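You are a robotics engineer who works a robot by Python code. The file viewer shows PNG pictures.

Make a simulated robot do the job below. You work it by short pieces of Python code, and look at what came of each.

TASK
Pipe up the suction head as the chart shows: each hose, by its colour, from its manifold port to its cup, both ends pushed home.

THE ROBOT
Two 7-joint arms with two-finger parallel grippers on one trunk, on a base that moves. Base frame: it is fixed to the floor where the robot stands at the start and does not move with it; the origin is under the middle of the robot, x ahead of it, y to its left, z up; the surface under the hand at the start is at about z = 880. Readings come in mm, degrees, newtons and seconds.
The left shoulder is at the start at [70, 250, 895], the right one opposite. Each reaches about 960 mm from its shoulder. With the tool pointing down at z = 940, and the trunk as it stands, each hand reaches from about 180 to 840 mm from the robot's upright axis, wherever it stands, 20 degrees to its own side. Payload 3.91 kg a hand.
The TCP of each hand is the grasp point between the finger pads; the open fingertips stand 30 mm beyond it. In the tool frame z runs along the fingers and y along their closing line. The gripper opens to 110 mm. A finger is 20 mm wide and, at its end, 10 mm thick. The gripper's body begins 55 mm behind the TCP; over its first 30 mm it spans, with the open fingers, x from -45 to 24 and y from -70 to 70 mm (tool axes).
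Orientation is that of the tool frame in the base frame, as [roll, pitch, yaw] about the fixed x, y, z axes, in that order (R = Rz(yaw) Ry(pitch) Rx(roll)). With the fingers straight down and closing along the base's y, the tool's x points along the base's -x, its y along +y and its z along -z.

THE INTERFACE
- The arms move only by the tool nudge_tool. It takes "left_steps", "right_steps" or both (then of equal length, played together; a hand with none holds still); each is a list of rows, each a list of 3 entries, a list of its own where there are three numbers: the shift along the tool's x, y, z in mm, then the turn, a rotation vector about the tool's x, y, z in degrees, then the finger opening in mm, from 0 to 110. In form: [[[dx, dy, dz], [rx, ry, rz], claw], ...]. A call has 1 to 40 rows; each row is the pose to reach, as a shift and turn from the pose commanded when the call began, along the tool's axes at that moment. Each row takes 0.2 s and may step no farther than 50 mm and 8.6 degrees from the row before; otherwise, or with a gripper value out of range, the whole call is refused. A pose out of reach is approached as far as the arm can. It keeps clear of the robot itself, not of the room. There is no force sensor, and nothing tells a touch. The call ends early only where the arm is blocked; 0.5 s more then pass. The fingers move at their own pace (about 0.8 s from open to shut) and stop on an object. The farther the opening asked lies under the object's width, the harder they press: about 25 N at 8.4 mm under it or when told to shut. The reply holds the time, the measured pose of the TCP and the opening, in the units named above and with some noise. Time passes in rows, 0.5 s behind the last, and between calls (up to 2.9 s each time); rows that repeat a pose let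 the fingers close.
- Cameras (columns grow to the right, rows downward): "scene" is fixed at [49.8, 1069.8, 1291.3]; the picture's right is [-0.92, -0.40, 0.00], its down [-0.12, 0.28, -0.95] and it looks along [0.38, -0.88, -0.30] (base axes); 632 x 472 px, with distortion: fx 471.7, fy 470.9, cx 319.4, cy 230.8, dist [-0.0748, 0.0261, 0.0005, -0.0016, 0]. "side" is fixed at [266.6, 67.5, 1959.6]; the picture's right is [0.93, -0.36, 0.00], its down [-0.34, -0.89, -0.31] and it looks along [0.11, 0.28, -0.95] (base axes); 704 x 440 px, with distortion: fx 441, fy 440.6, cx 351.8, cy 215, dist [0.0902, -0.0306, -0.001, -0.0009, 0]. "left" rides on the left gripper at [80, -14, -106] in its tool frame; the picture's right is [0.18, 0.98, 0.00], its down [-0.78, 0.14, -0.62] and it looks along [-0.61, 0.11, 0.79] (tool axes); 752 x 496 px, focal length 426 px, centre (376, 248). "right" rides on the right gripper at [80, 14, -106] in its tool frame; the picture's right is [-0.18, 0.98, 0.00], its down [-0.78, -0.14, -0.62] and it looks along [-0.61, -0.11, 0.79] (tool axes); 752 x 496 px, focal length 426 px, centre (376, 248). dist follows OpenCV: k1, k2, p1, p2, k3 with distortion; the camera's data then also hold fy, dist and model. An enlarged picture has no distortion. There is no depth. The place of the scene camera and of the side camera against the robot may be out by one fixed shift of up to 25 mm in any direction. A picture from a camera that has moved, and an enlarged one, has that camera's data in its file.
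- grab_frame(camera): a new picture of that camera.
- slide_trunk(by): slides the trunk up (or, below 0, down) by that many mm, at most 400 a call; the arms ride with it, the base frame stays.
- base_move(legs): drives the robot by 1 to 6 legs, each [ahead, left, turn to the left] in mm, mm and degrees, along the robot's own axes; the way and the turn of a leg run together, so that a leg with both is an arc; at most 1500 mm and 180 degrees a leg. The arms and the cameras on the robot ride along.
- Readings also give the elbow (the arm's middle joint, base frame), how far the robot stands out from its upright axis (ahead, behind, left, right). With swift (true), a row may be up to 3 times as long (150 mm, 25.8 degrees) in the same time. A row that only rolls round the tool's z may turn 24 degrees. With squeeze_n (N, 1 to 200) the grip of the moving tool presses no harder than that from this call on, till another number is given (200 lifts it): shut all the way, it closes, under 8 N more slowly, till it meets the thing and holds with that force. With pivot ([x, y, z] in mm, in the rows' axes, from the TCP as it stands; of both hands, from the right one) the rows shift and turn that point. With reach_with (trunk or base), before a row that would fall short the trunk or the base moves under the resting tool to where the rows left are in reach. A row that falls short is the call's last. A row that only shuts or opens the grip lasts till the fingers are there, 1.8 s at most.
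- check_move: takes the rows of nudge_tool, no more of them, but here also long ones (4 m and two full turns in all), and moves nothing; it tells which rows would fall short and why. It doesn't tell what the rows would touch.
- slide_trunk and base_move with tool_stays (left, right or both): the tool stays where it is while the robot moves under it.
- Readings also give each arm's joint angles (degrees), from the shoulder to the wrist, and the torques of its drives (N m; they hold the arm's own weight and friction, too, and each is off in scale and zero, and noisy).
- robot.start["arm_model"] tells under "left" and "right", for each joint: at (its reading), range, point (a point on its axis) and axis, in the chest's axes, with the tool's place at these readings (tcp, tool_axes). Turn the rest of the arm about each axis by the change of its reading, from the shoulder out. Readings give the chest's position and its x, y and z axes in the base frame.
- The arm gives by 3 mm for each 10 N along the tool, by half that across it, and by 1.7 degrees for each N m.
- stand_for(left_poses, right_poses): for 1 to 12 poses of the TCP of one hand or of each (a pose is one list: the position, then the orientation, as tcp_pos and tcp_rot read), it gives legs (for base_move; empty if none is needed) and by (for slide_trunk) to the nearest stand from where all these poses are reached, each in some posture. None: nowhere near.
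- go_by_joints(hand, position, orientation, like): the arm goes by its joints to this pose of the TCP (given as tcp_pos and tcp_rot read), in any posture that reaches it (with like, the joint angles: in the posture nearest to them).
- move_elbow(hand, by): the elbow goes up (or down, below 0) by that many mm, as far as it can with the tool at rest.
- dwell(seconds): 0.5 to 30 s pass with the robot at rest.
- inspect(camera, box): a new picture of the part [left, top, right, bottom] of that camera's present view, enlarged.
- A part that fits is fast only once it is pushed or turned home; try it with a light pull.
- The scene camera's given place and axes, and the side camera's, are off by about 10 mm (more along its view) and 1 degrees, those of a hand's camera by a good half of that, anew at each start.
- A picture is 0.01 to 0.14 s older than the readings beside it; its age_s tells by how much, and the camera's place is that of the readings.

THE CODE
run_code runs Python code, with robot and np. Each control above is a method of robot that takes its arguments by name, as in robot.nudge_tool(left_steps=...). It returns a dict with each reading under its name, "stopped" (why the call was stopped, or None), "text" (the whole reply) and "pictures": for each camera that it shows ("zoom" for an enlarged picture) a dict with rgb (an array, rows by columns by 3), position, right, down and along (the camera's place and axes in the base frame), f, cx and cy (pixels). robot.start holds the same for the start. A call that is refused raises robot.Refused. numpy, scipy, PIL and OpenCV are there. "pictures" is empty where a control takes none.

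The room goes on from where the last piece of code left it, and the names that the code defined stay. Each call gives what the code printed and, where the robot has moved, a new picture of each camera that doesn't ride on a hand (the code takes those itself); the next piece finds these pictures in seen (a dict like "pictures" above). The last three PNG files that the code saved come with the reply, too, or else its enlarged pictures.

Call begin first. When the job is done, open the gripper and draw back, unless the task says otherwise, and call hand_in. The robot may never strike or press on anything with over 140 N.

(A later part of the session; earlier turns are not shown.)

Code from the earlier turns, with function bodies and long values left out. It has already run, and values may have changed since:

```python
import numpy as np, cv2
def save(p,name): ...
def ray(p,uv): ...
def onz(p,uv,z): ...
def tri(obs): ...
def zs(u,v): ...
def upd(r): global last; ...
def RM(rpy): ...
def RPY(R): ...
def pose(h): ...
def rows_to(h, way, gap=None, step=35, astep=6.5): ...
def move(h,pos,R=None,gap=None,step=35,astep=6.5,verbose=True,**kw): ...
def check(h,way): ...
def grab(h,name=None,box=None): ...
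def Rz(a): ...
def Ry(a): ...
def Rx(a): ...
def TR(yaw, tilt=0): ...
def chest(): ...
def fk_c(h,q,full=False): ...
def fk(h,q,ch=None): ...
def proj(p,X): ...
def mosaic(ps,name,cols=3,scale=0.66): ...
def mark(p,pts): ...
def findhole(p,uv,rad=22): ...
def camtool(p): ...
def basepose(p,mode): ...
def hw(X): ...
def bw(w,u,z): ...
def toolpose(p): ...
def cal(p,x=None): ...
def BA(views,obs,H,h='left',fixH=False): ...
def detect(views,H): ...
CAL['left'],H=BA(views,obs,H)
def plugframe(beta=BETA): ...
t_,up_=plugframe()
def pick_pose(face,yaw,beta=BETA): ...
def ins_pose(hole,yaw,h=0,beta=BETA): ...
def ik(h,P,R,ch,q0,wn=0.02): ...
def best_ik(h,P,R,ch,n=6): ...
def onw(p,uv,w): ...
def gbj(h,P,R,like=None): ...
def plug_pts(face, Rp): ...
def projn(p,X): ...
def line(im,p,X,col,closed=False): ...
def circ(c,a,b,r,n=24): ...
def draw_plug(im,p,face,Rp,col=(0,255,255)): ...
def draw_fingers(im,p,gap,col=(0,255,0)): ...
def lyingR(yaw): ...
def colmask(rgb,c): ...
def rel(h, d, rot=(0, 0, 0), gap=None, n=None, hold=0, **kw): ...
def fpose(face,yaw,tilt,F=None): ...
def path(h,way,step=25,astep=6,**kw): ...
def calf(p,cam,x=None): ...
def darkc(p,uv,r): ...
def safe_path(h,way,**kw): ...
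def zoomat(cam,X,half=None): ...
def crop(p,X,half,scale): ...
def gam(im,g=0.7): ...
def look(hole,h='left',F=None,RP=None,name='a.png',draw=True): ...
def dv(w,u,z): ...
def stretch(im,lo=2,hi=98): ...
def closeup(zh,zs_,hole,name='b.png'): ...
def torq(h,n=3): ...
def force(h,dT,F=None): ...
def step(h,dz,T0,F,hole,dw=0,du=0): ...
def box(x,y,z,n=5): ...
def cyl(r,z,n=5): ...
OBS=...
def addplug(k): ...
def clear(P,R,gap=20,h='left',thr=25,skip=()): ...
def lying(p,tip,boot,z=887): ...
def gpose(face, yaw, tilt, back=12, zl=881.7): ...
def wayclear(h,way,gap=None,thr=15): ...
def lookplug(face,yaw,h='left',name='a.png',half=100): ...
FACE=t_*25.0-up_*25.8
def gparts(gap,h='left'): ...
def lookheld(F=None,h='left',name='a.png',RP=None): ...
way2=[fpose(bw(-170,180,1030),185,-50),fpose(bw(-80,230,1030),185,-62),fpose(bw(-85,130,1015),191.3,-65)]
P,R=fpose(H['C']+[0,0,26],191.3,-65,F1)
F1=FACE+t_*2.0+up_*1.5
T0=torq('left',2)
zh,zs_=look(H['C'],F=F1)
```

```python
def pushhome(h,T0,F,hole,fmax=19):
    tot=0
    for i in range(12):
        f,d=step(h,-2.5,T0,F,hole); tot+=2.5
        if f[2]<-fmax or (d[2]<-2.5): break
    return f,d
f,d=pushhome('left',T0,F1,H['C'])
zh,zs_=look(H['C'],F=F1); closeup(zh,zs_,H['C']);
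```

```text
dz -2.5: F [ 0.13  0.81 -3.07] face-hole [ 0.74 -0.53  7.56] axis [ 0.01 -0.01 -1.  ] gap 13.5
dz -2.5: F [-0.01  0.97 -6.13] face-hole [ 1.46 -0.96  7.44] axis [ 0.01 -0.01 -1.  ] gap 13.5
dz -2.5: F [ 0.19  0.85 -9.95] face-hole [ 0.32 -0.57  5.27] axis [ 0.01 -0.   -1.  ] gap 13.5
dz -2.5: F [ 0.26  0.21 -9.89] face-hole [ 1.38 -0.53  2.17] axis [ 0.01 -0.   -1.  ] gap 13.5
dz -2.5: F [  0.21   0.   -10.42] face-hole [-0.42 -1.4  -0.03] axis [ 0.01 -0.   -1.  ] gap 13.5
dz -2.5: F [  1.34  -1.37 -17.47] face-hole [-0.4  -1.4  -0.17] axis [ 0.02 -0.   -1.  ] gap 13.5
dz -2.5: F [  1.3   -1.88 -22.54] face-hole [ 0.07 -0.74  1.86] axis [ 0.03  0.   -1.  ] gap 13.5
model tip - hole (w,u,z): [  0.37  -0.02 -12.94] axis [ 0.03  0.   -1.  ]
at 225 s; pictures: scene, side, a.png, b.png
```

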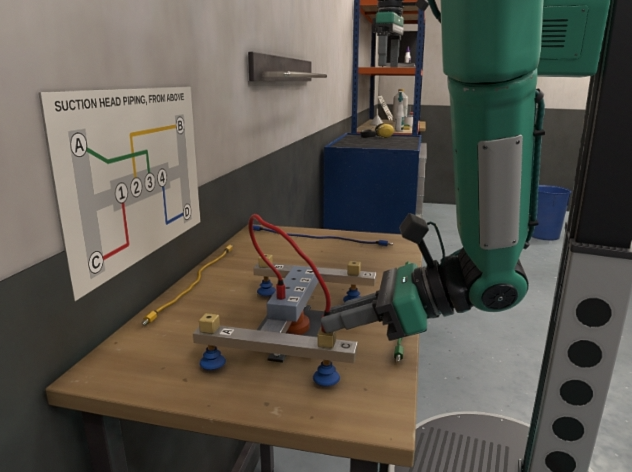

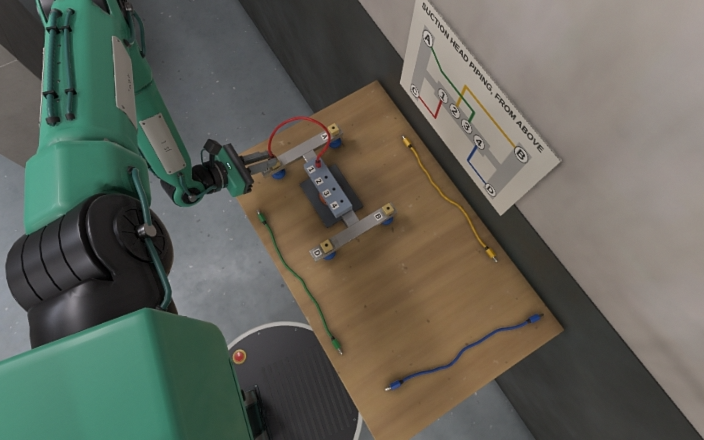

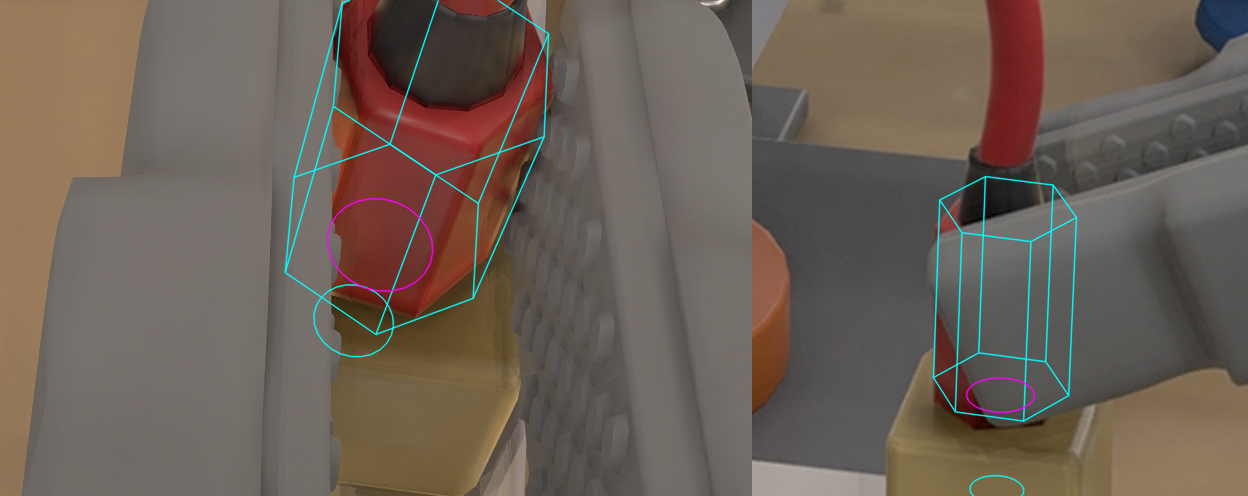

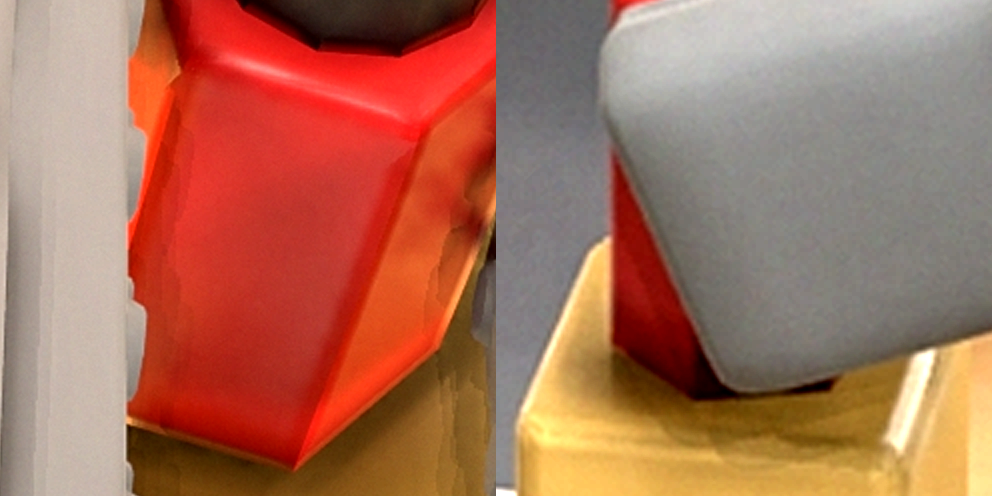

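```python
def pulltest(h,T0,F,hole,f):
    dz=-f[2]/2.65
    f,d=step(h,round(dz,1),T0,F,hole)
    for i in range(3):
        f,d=step(h,2,T0,F,hole)
        if f[2]>5 or d[2]>3.5: break
    return f,d
def release(h,T0,F,hole,f,back=25,gap=24):
    step(h,round(-f[2]/2.65,1),T0,F,hole)
    rel(h,[0,0,0],gap=gap,hold=2)
    P_,R_=pose(h); rel(h,-R_[:,2]*back+[0,0,5]); rel(h,-R_[:,2]*20+[0,0,30])
f,d=pulltest('left',T0,F1,H['C'],f)
zh,zs_=look(H['C'],F=F1,draw=False)
if d[2]<2.5:
    release('left',T0,F1,H['C'],f); addplug('C'); save(zoomat('scene',H['C']+[0,0,15]),'b.png')
```

```text
dz 8.5: F [-0.09  1.28  0.3 ] face-hole [ 0.97 -0.25  0.31] axis [ 0.   -0.01 -1.  ] gap 13.5
dz 2: F [1.74 2.4  7.73] face-hole [ 1.04 -0.24  0.5 ] axis [-0.01 -0.01 -1.  ] gap 13.5
model tip - hole (w,u,z): [  0.22  -0.65 -14.1 ] axis [-0.   -0.01 -1.  ]
dz -2.9: F [ 2.03 -1.11 -3.03] face-hole [ 1.02 -0.28  0.5 ] axis [ 0.01 -0.   -1.  ] gap 13.5
rel: at [-107.53  126.32  987.7 ] moved(w,u,z) [ 0.45  0.73 -1.5 ] gap 23.9
rel: at [-130.79  124.75 1003.1 ] moved(w,u,z) [-23.26  -1.57  15.4 ] gap 23.9
rel: at [-147.89  125.92 1043.  ] moved(w,u,z) [-17.1    1.17  39.9 ] gap 23.9
at 234 s; pictures: scene, side, a.png, b.png
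```

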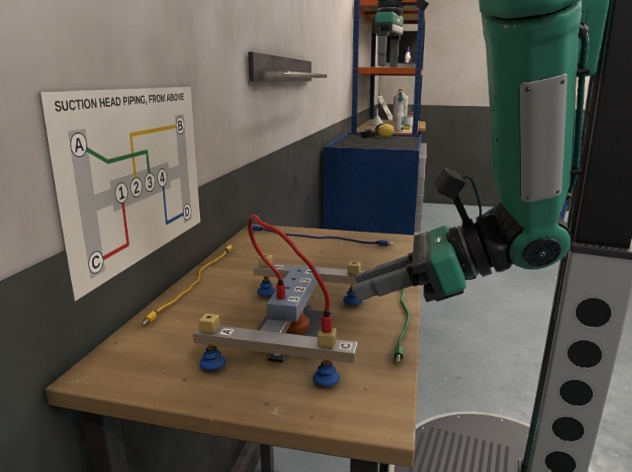

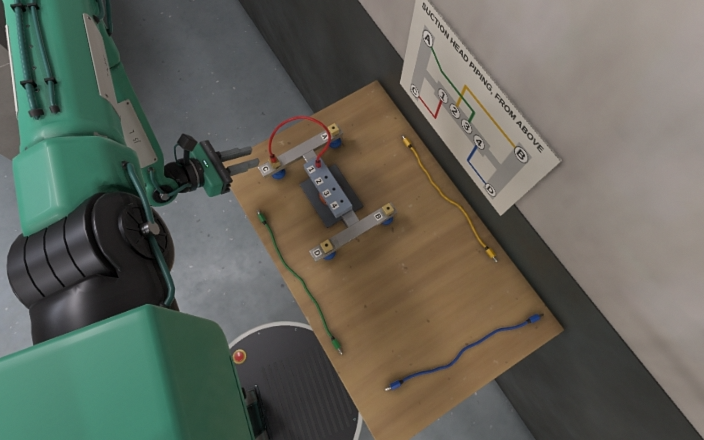

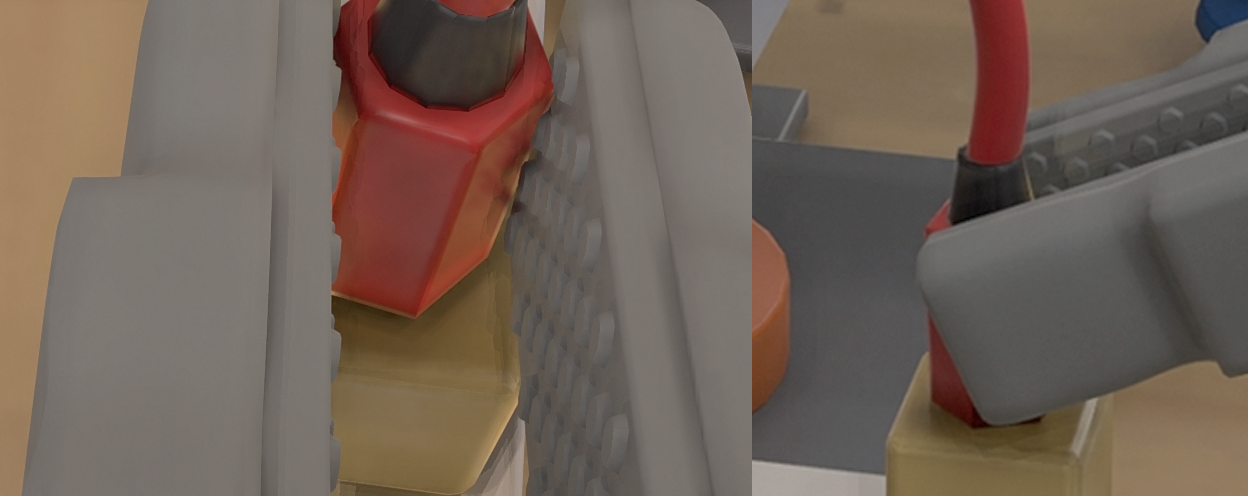

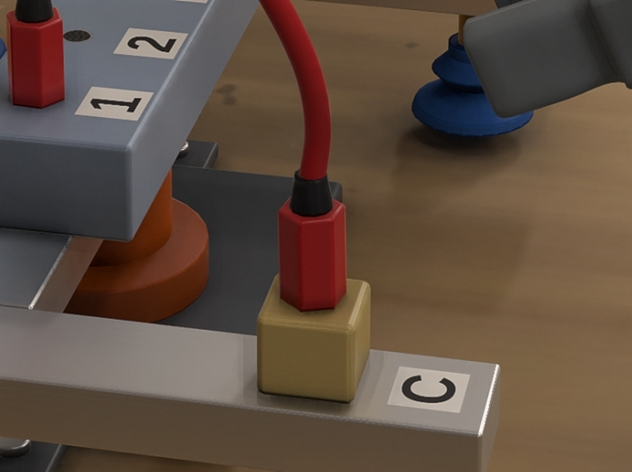

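```python
Sc=calf(seen['side'],'side'); Cc=calf(seen['scene'],'scene')
X,e=tri([(Cc,(251,217)),(Sc,(322,122))]); print('red loop',hw(X),e)
OBS['redloop1']=((-10,45),(45,135),(1000,1130)); OBS['redloop2']=((-95,10),(110,160),(990,1130))
sd=zoomat('side',bw(-195,-320,887)); save(sd,'b.png')
face,yaw=lying(Sc,(342,355),(333,338))
Pg,Rg=pick_pose(face,yaw)
way=[(bw(-180,40,1070),TR(215,-45)),(bw(-190,-120,1040),TR(255,-10)),(Pg+[0,0,60],TR(yaw,0))]
print(wayclear('left',way,thr=25)); safe_path('left',way); upd(robot.dwell(seconds=0.5))
q=lookplug(face,yaw,half=130)
```

```text
red loop [  34.55   80.2  1100.79] [2.15 2.15]
face [-181.38 -335.46  887.  ] yaw 278.8 len 42.75251915165064
[]
left at [-182.12 -309.72  972.9 ] err [ 1.95 -0.4  -0.1 ] [ 0.11 -0.08  0.49] gap 23.9 q [ 27.  38. -88. 123.  28. -86.   5.]
at 240 s; pictures: scene, side, b.png, a.png
```

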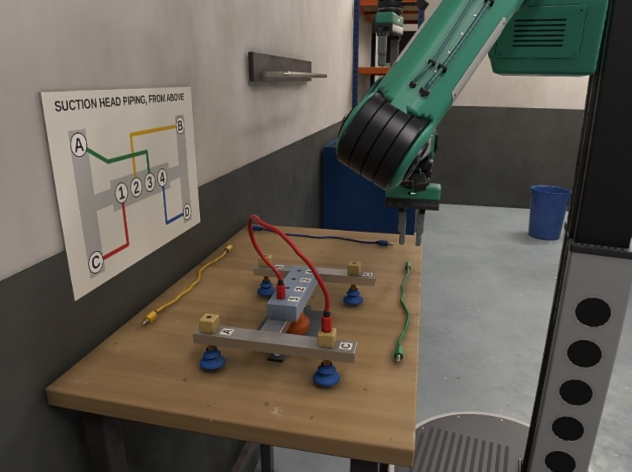

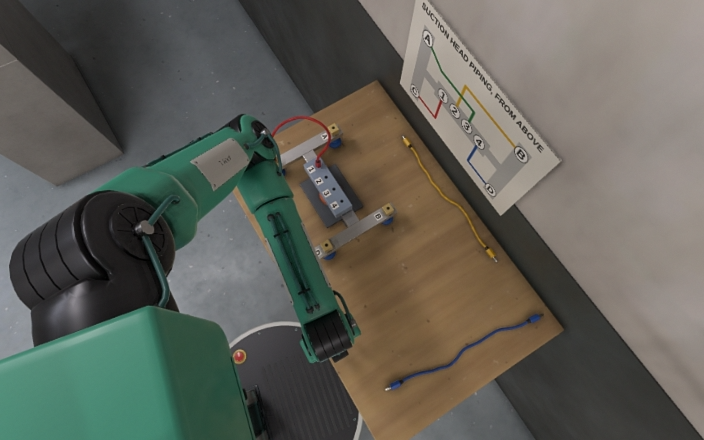

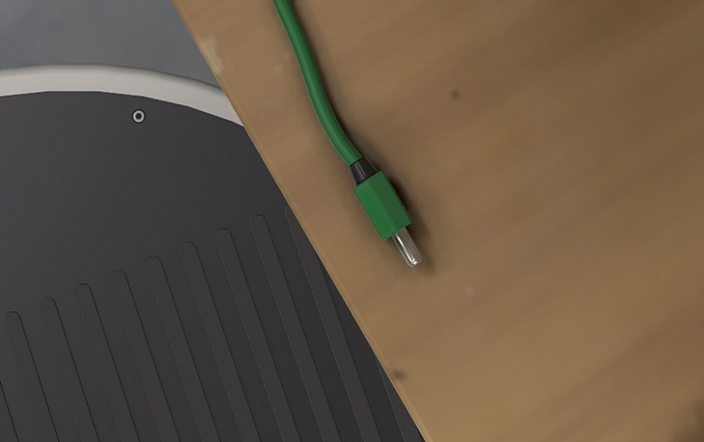

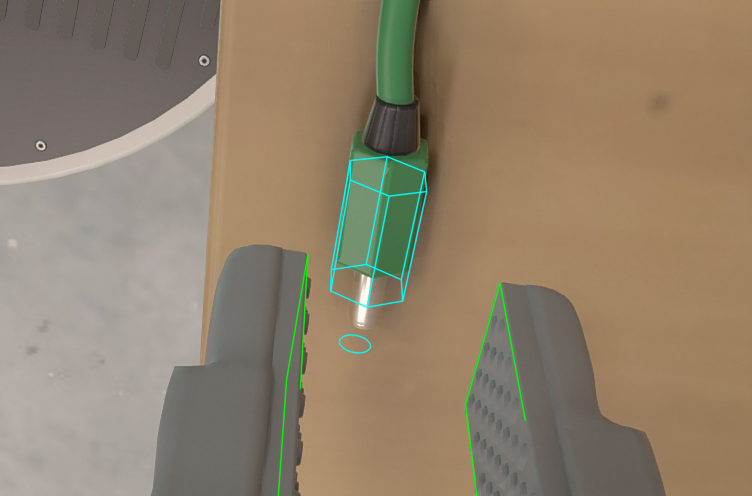

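```python
fa,ya=lying(sd,(416,265),(359,162)); fb,yb=lying(q,(362,325),(398,97))
face=fb; yaw=(ya+yb)/2
FACE=t_*24.5-up_*25.8
Pg,Rg=pick_pose(face,yaw)
safe_path('left',[(Pg+[0,0,40],Rg),(Pg+[0,0,12],Rg)],step=15); upd(robot.dwell(seconds=0.5))
q=lookplug(face,yaw)
```

```text
face [-181.3  -332.78  887.  ] yaw 279.5 len 43.60474317003495
face [-180.92 -329.79  887.  ] yaw 280.8 len 44.79848272440338
left at [-180.22 -306.33  923.3 ] err [-0.4   0.97  1.5 ] [-0.05  0.27 -0.1 ] gap 23.9 q [ 20.  48. -87. 117.  23. -46.   0.]
at 242 s; pictures: scene, side, a.png
```

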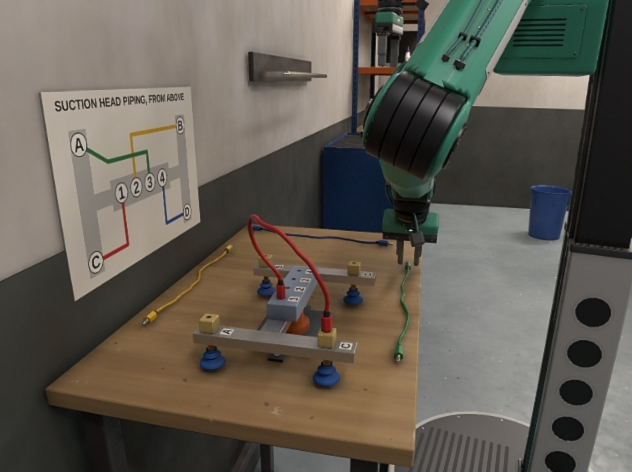

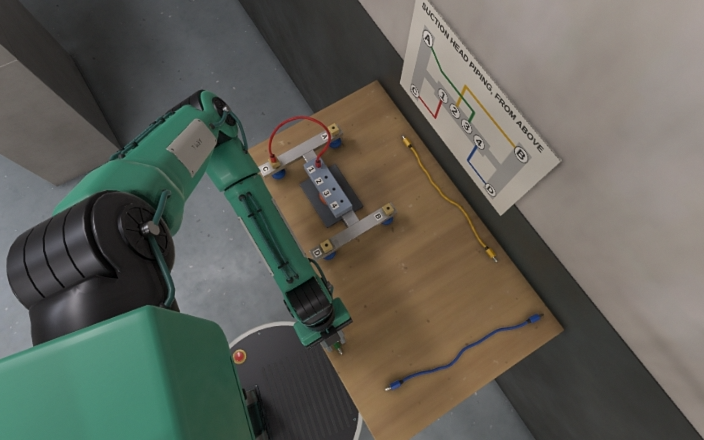

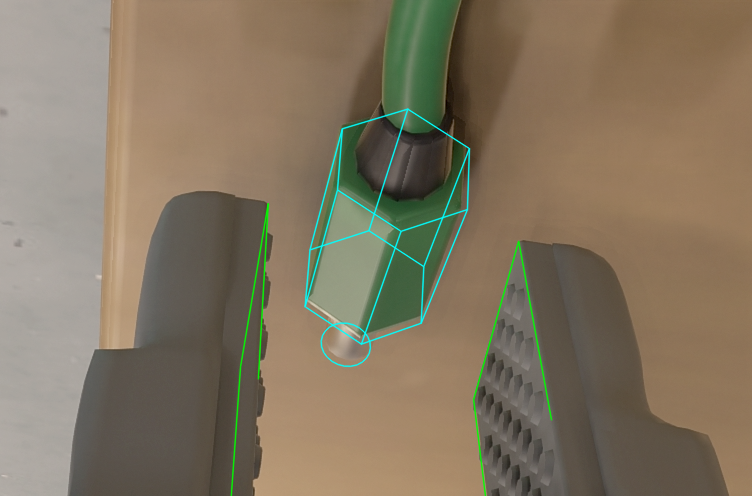

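```python
def grasp(h,Pg,Rg):
    safe_path(h,[(Pg+[0,0,5],Rg)],step=5); safe_path(h,[(Pg,Rg)],step=3)
    e=pose(h)[0]-Pg
    if abs(e[2])>1.2 or np.linalg.norm(e[:2])>2: safe_path(h,[(Pg+e*0.3,Rg)],step=3)
    rel(h,[0,0,0],gap=0,hold=2)
Pg=Pg+Rz(yaw)@[-0.5,0,0]
grasp('left',Pg,Rg); rel('left',dv(0,0,30)); q=lookheld()
way=[fpose(bw(-175,-400,980),281,10),fpose(bw(-165,-470,1040),275,-10)]
print(wayclear('left',way)); safe_path('left',way,step=15); upd(robot.dwell(seconds=0.5))
sc=grab('scene','b.png',[250,130,500,330])
```

```text
left at [-180.51 -304.23  918.9 ] err [ 0.22 -0.54 -1.1 ] [ 0.05 -0.27 -0.25] gap 23.9 q [ 20.  48. -87. 116.  24. -46.  -0.]
left at [-180.94 -306.38  914.1 ] err [ 0.22  1.66 -1.3 ] [ 0.21 -0.05  0.17] gap 23.9 q [ 20.  47. -87. 115.  24. -44.  -1.]
left at [-178.63 -303.99  910.4 ] err [-1.65 -1.64  2.79] [ 0.18  0.12 -0.01] gap 23.9 q [ 20.  47. -87. 114.  24. -44.  -1.]
rel: at [-180.06 -302.48  911.5 ] moved(w,u,z) [-1.43  1.51  1.1 ] gap 13.3
rel: at [-180.28 -304.07  942.1 ] moved(w,u,z) [-0.22 -1.59 30.6 ] gap 13.3
[]
left at [-162.89 -466.63 1075.2 ] err [-1.87  1.53 -0.01] [-0.26 -0.42 -0.17] gap 13.4 q [  46.    9.  -91.  112.   50. -108.   16.]
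at 251 s; pictures: scene, side, a.png, b.png
```

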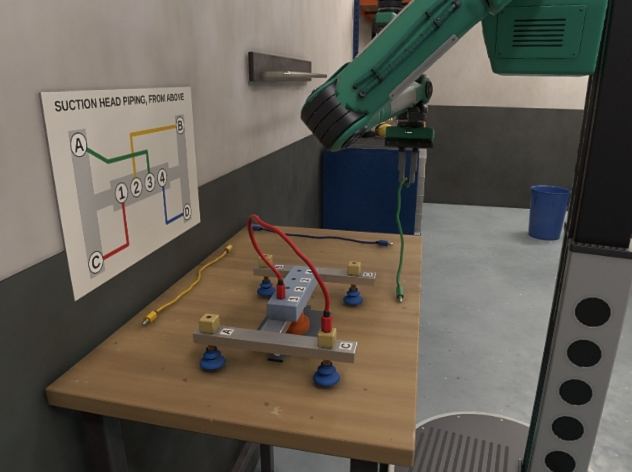

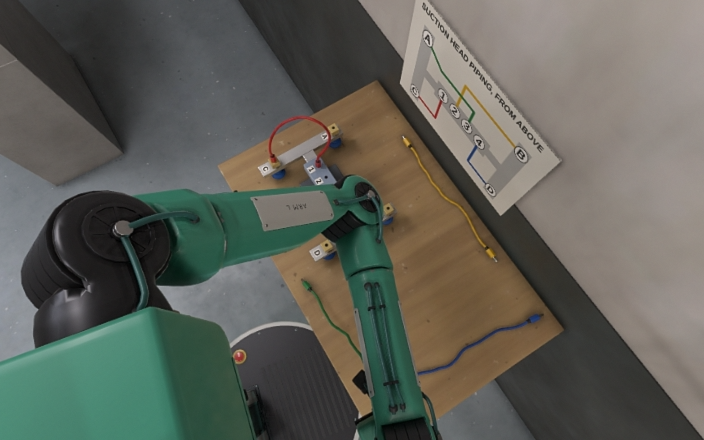

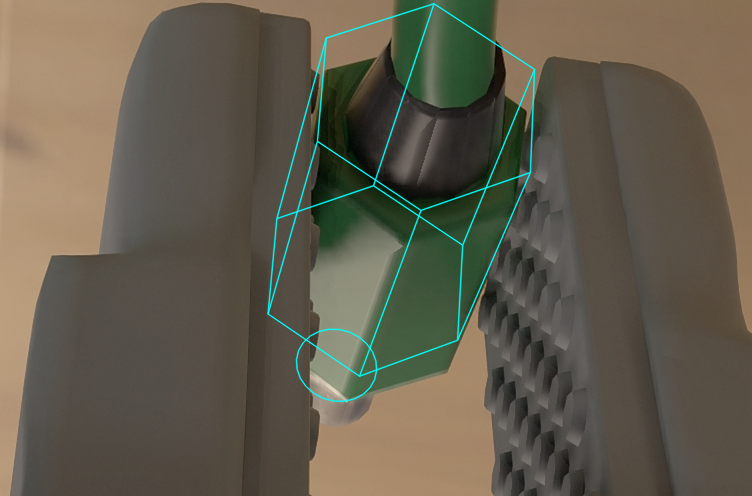

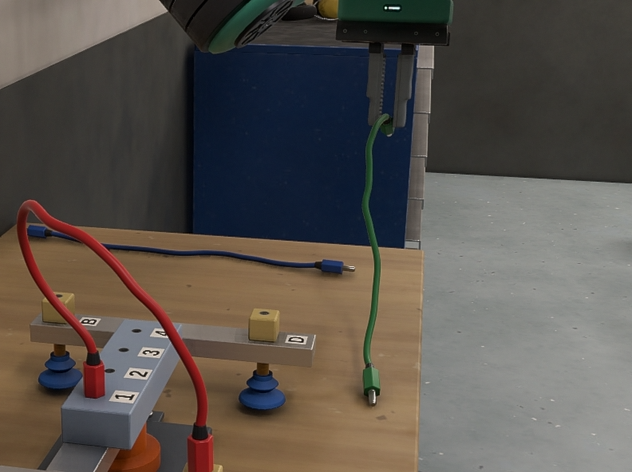

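```python
way=[fpose(bw(-130,-450,1130),260,-10),fpose(bw(-90,-420,1225),240,-15),fpose(bw(-40,-380,1215),230,-25)]
print(wayclear('left',way)); safe_path('left',way,step=15); upd(robot.dwell(seconds=3))
sc=grab('scene','b.png',[200,80,500,330]); p=grab('left','a.png')
```

```text
[]
left at [ -42.12 -381.75 1249.9 ] err [-0.85 -0.95  0.45] [ 0.19  0.07 -0.12] gap 13.3 q [  94.   17. -107.  127.   75.  -99.  -19.]
at 258 s; pictures: scene, side, b.png, a.png
```

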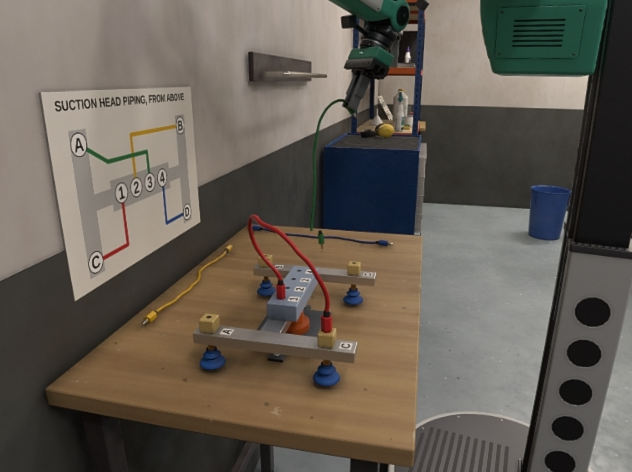

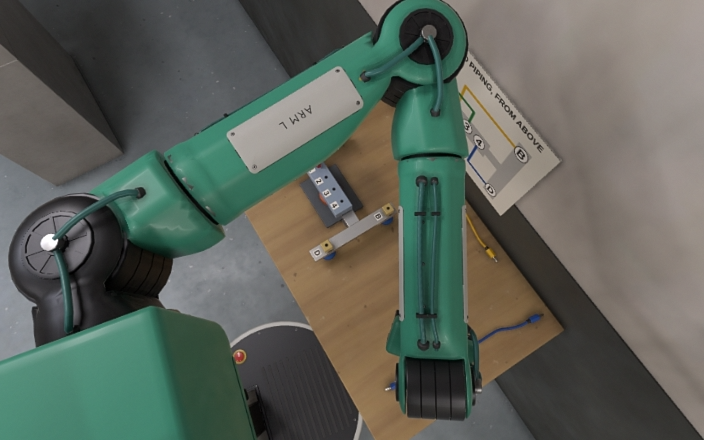

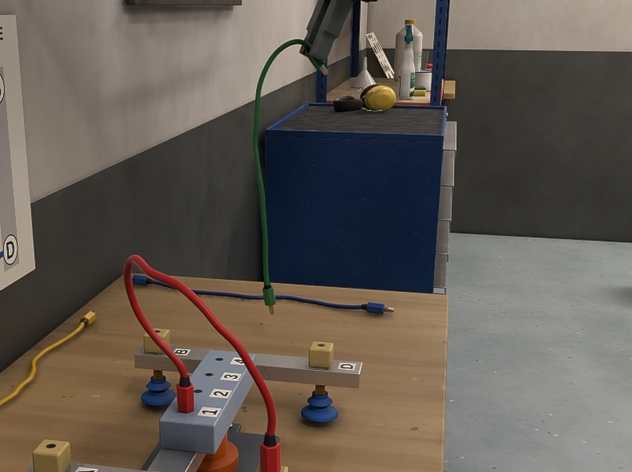

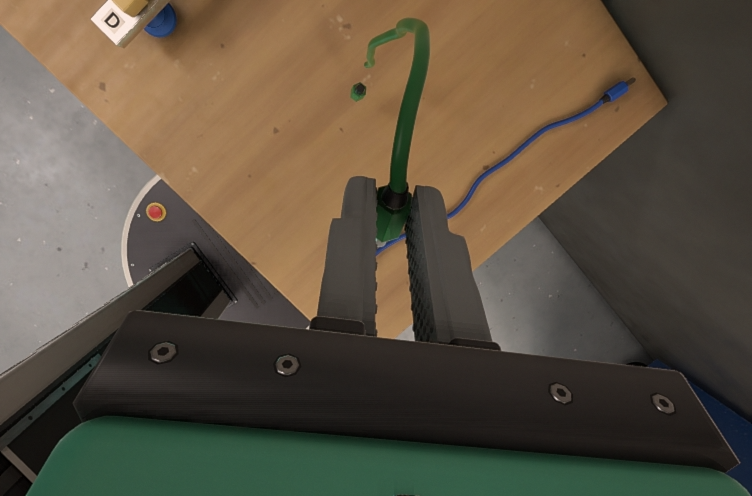

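```python
upd(robot.dwell(seconds=6))
way=[fpose(bw(-50,-365,1180),232,-28),fpose(bw(-45,-280,1145),228,-38),fpose(bw(-35,-170,1095),215,-50),fpose(bw(-15,-70,1045),198,-62),fpose(bw(0,-20,1015),191.3,-65)]
print(wayclear('left',way,thr=25)); safe_path('left',way,step=15); upd(robot.dwell(seconds=1))
sc=grab('scene','b.png',[200,150,450,340]); p=grab('left','a.png')
```

```text
[]
left at [ -25.94  -20.62 1037.9 ] err [0.02 0.63 1.6 ] [ 0.06 -0.29  0.  ] gap 13.4 q [  51.   73. -130.  120.  -48.  -77.  -43.]
at 275 s; pictures: scene, side, b.png, a.png
```

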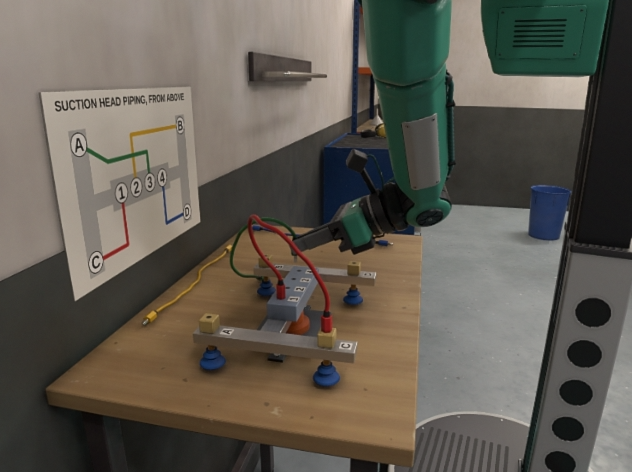

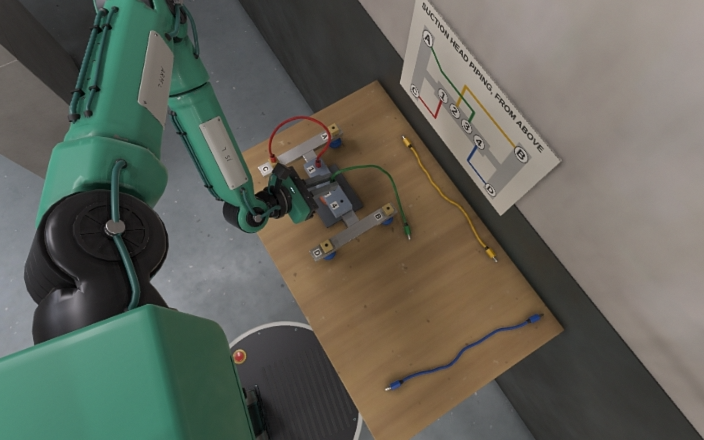

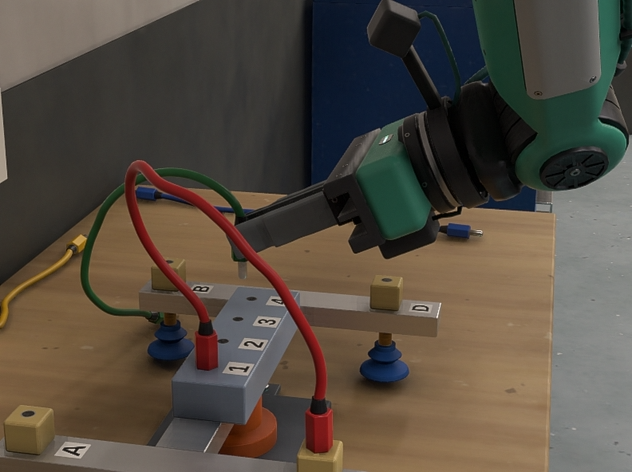

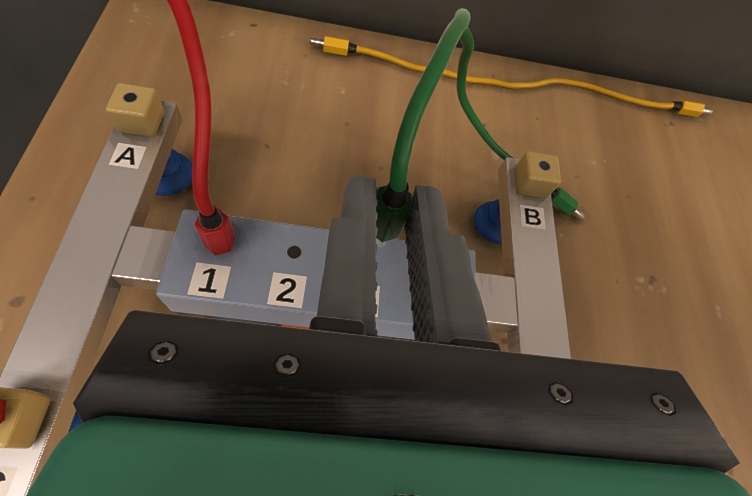

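```python
F1=FACE+t_*1.0+up_*1.8
P,R=fpose(H['3']+[0,0,23],191.3,-65,F1); print(clear(*fpose(H['3'],191.3,-65,F1),14)); safe_path('left',[(P,R)],step=8); upd(robot.dwell(seconds=0.5))
zh,zs_=look(H['3'],F=F1); closeup(zh,zs_,H['3']+[0,0,5]);
```

```text
[(np.float64(3.3), 'fing', 'manif')]
left at [ -22.28  -17.07 1016.3 ] err [-1.39 -1.46  0.21] [-0.02 -0.11  0.11] gap 13.4 q [  45.   71. -125.  116.  -49.  -77.  -42.]
model tip - hole (w,u,z): [0.66 1.79 8.28] axis [-0.  0. -1.]
at 277 s; pictures: scene, side, a.png, b.png
```

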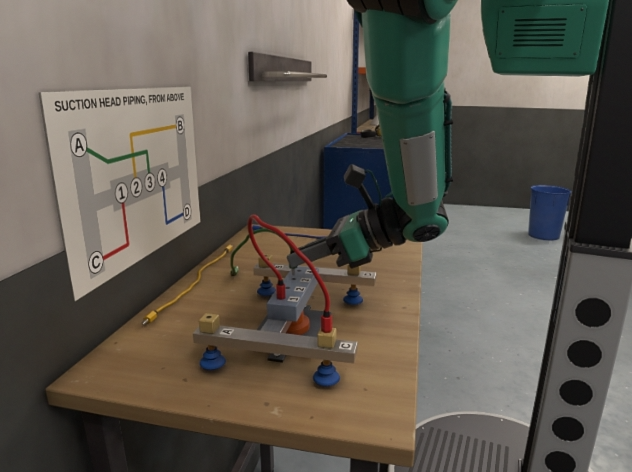

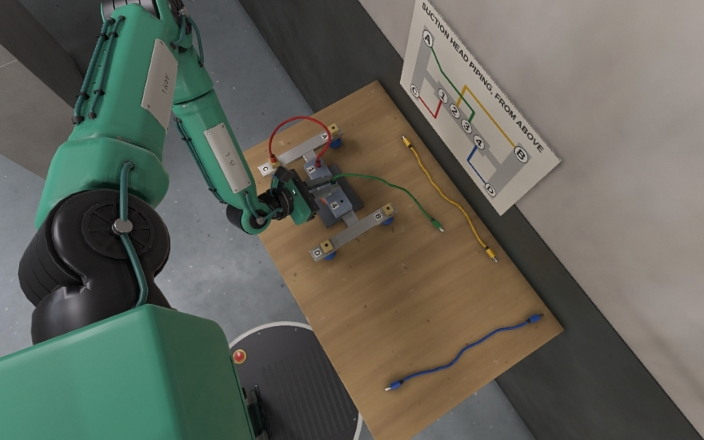

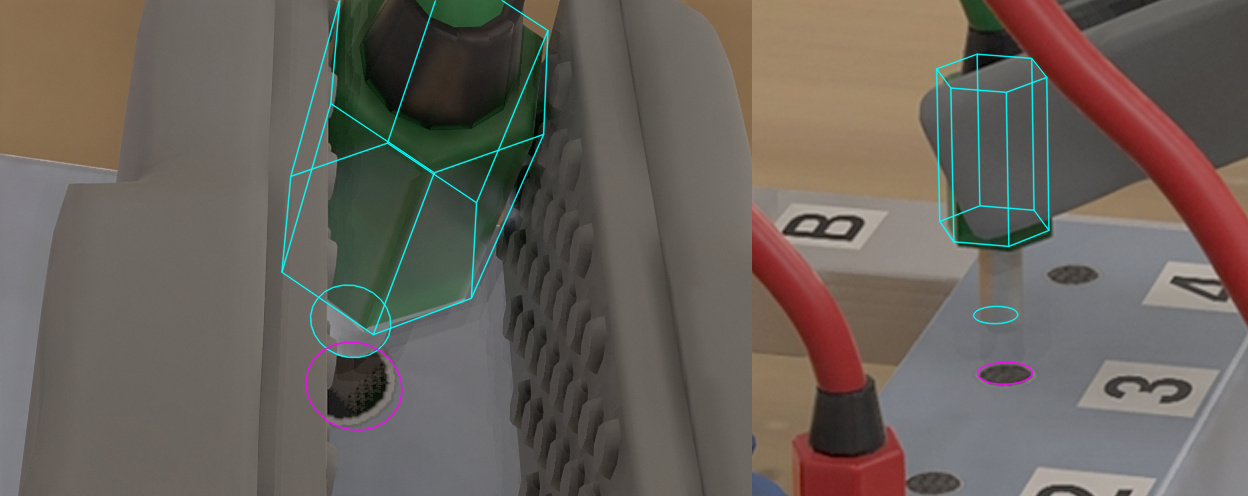

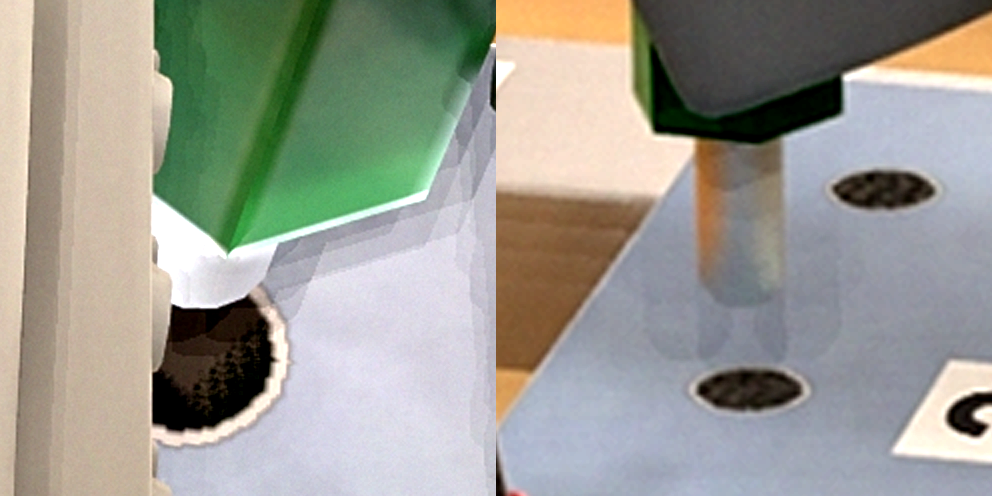

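```python
rel('left',dv(-0.1,-1.25,-5),n=4,hold=2)
zh,zs_=look(H['3'],F=F1); closeup(zh,zs_,H['3']);
```

```text
rel: at [ -23.39  -19.09 1011.6 ] moved(w,u,z) [-1.27 -2.29 -4.5 ] gap 13.4
model tip - hole (w,u,z): [-0.34 -0.72  2.98] axis [ 0.  0. -1.]
at 278 s; pictures: scene, side, a.png, b.png
```

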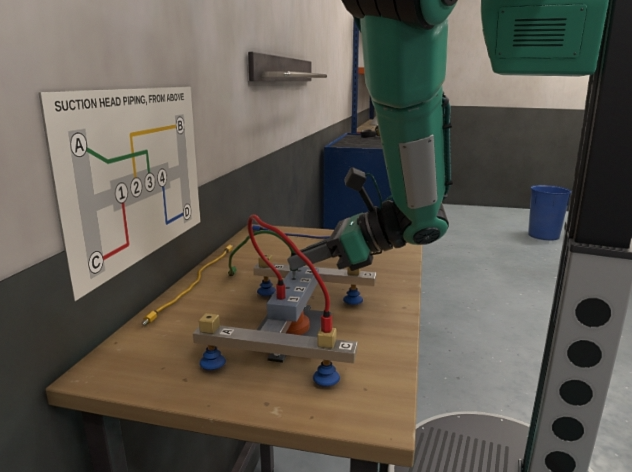

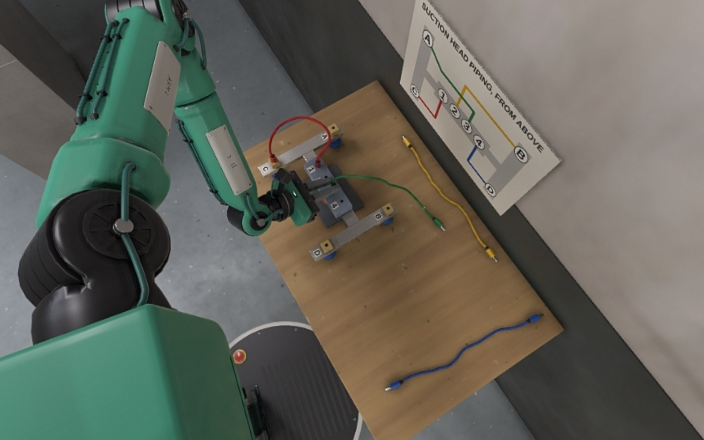

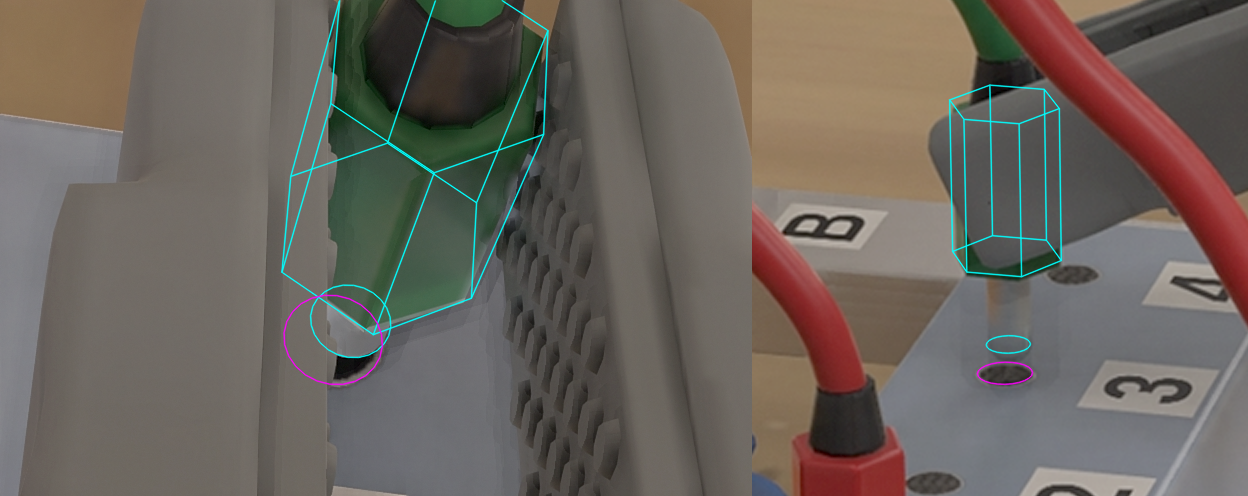

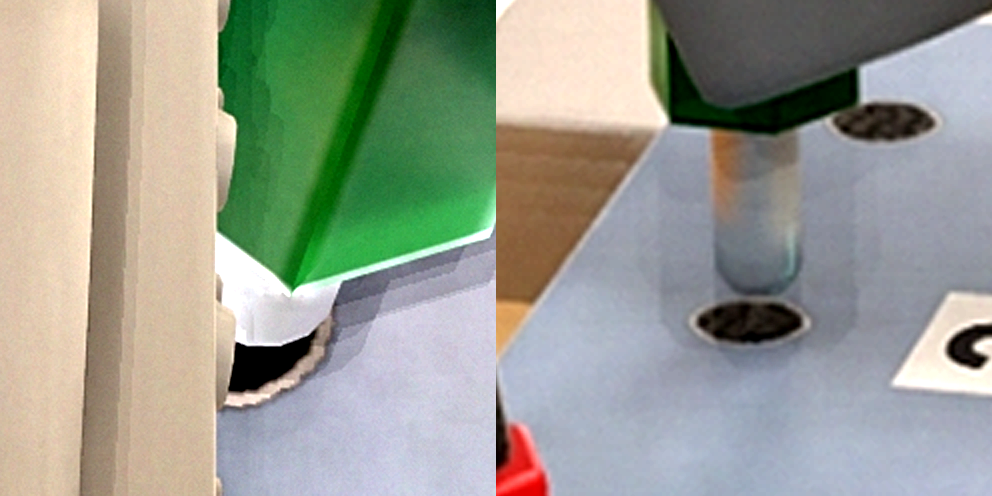

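```python
rel('left',dv(0.4,0.7,-2),n=3,hold=1); T0=torq('left',2)
step('left',-3,T0,F1,H['3']); step('left',-2.5,T0,F1,H['3'])
zh,zs_=look(H['3'],F=F1); closeup(zh,zs_,H['3']);
```

```text
rel: at [ -24.96  -17.24 1009.6 ] moved(w,u,z) [-1.57  1.84 -2.  ] gap 13.4
dz -3: F [-0.01  0.44 -0.01] face-hole [ 1.7  -0.88 13.75] axis [-0.  0. -1.] gap 13.4
dz -2.5: F [ 0.33  0.19 -3.43] face-hole [ 1.32  0.15 11.48] axis [ 0.  0. -1.] gap 13.4
model tip - hole (w,u,z): [ 0.06  0.2  -3.58] axis [ 0.  0. -1.]
at 284 s; pictures: scene, side, a.png, b.png
```

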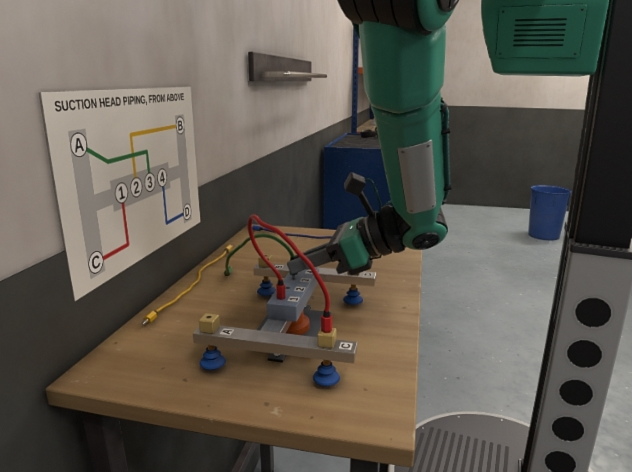

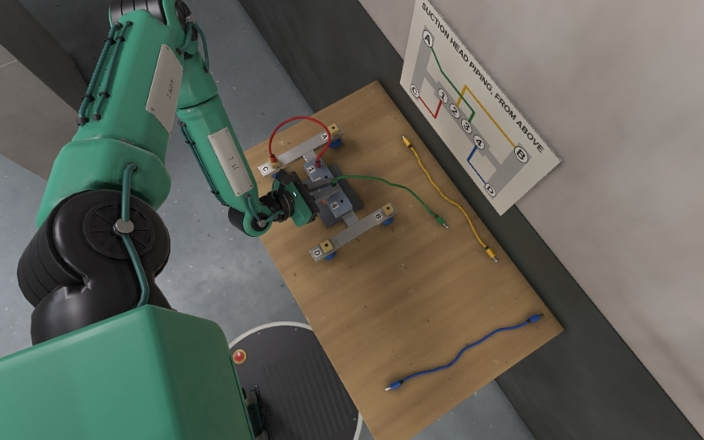

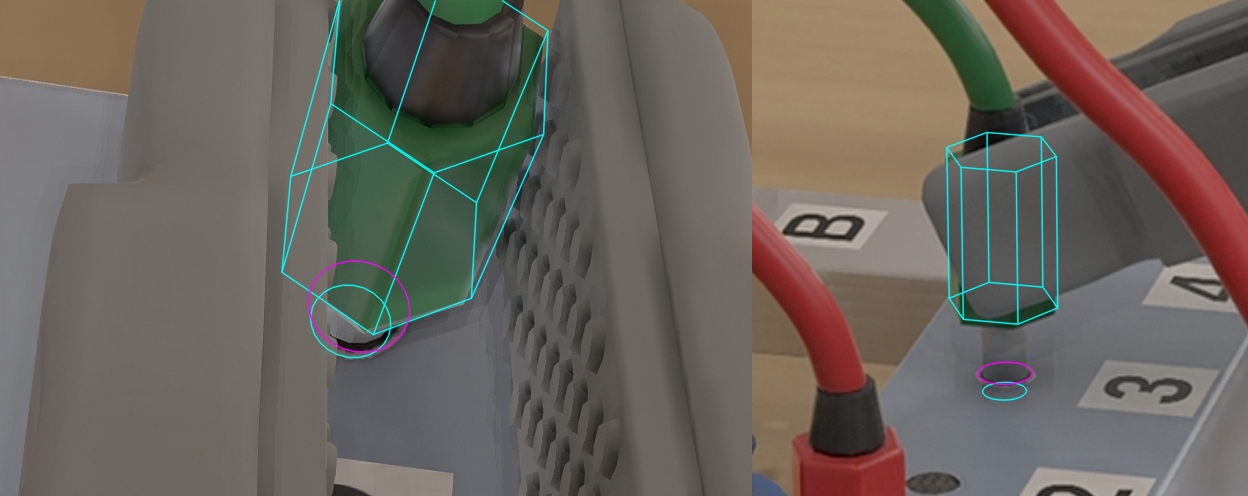

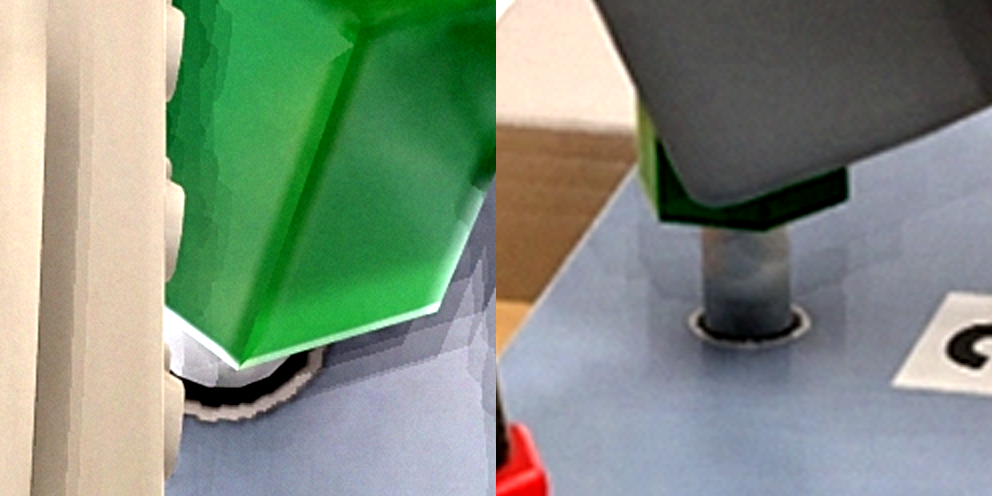

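```python
f,d=pushhome('left',T0,F1,H['3'])
zh,zs_=look(H['3'],F=F1,draw=False,name='a.png')
if d[2]<2.5:
    f,d=pulltest('left',T0,F1,H['3'],f); zh,zs_=look(H['3'],F=F1,draw=False,name='b.png')
```

```text
dz -2.5: F [ 0.26 -0.04 -2.94] face-hole [-0.09 -0.3   9.38] axis [ 0.  0. -1.] gap 13.4
dz -2.5: F [ 0.74 -0.05 -5.06] face-hole [1.59 0.57 6.96] axis [ 0.01  0.   -1.  ] gap 13.4
dz -2.5: F [  0.67  -0.79 -10.21] face-hole [1.04 1.19 5.67] axis [ 0.02  0.   -1.  ] gap 13.4
dz -2.5: F [  1.47  -0.65 -13.49] face-hole [0.48 0.65 6.12] axis [ 0.02  0.   -1.  ] gap 13.4
dz -2.5: F [ 0.7  -0.8  -9.97] face-hole [ 0.23 -0.61  0.73] axis [ 0.01  0.   -1.  ] gap 13.4
dz -2.5: F [  1.52  -1.38 -14.49] face-hole [ 0.19 -0.01  0.96] axis [ 0.02  0.   -1.  ] gap 13.4
dz -2.5: F [  1.11  -2.57 -22.59] face-hole [-0.01  0.06  0.77] axis [ 0.03 -0.   -1.  ] gap 13.4
model tip - hole (w,u,z): [ -0.21   0.49 -13.51] axis [ 0.03  0.   -1.  ]
dz 8.5: F [0.38 1.36 4.94] face-hole [0.32 0.08 1.04] axis [ 0. -0. -1.] gap 13.4
dz 2: F [1.61 2.01 8.79] face-hole [0.19 0.14 1.63] axis [-0.01 -0.   -1.  ] gap 13.4
model tip - hole (w,u,z): [ -0.05   0.62 -13.32] axis [-0.01 -0.   -1.  ]
at 301 s; pictures: scene, side, a.png, b.png
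```

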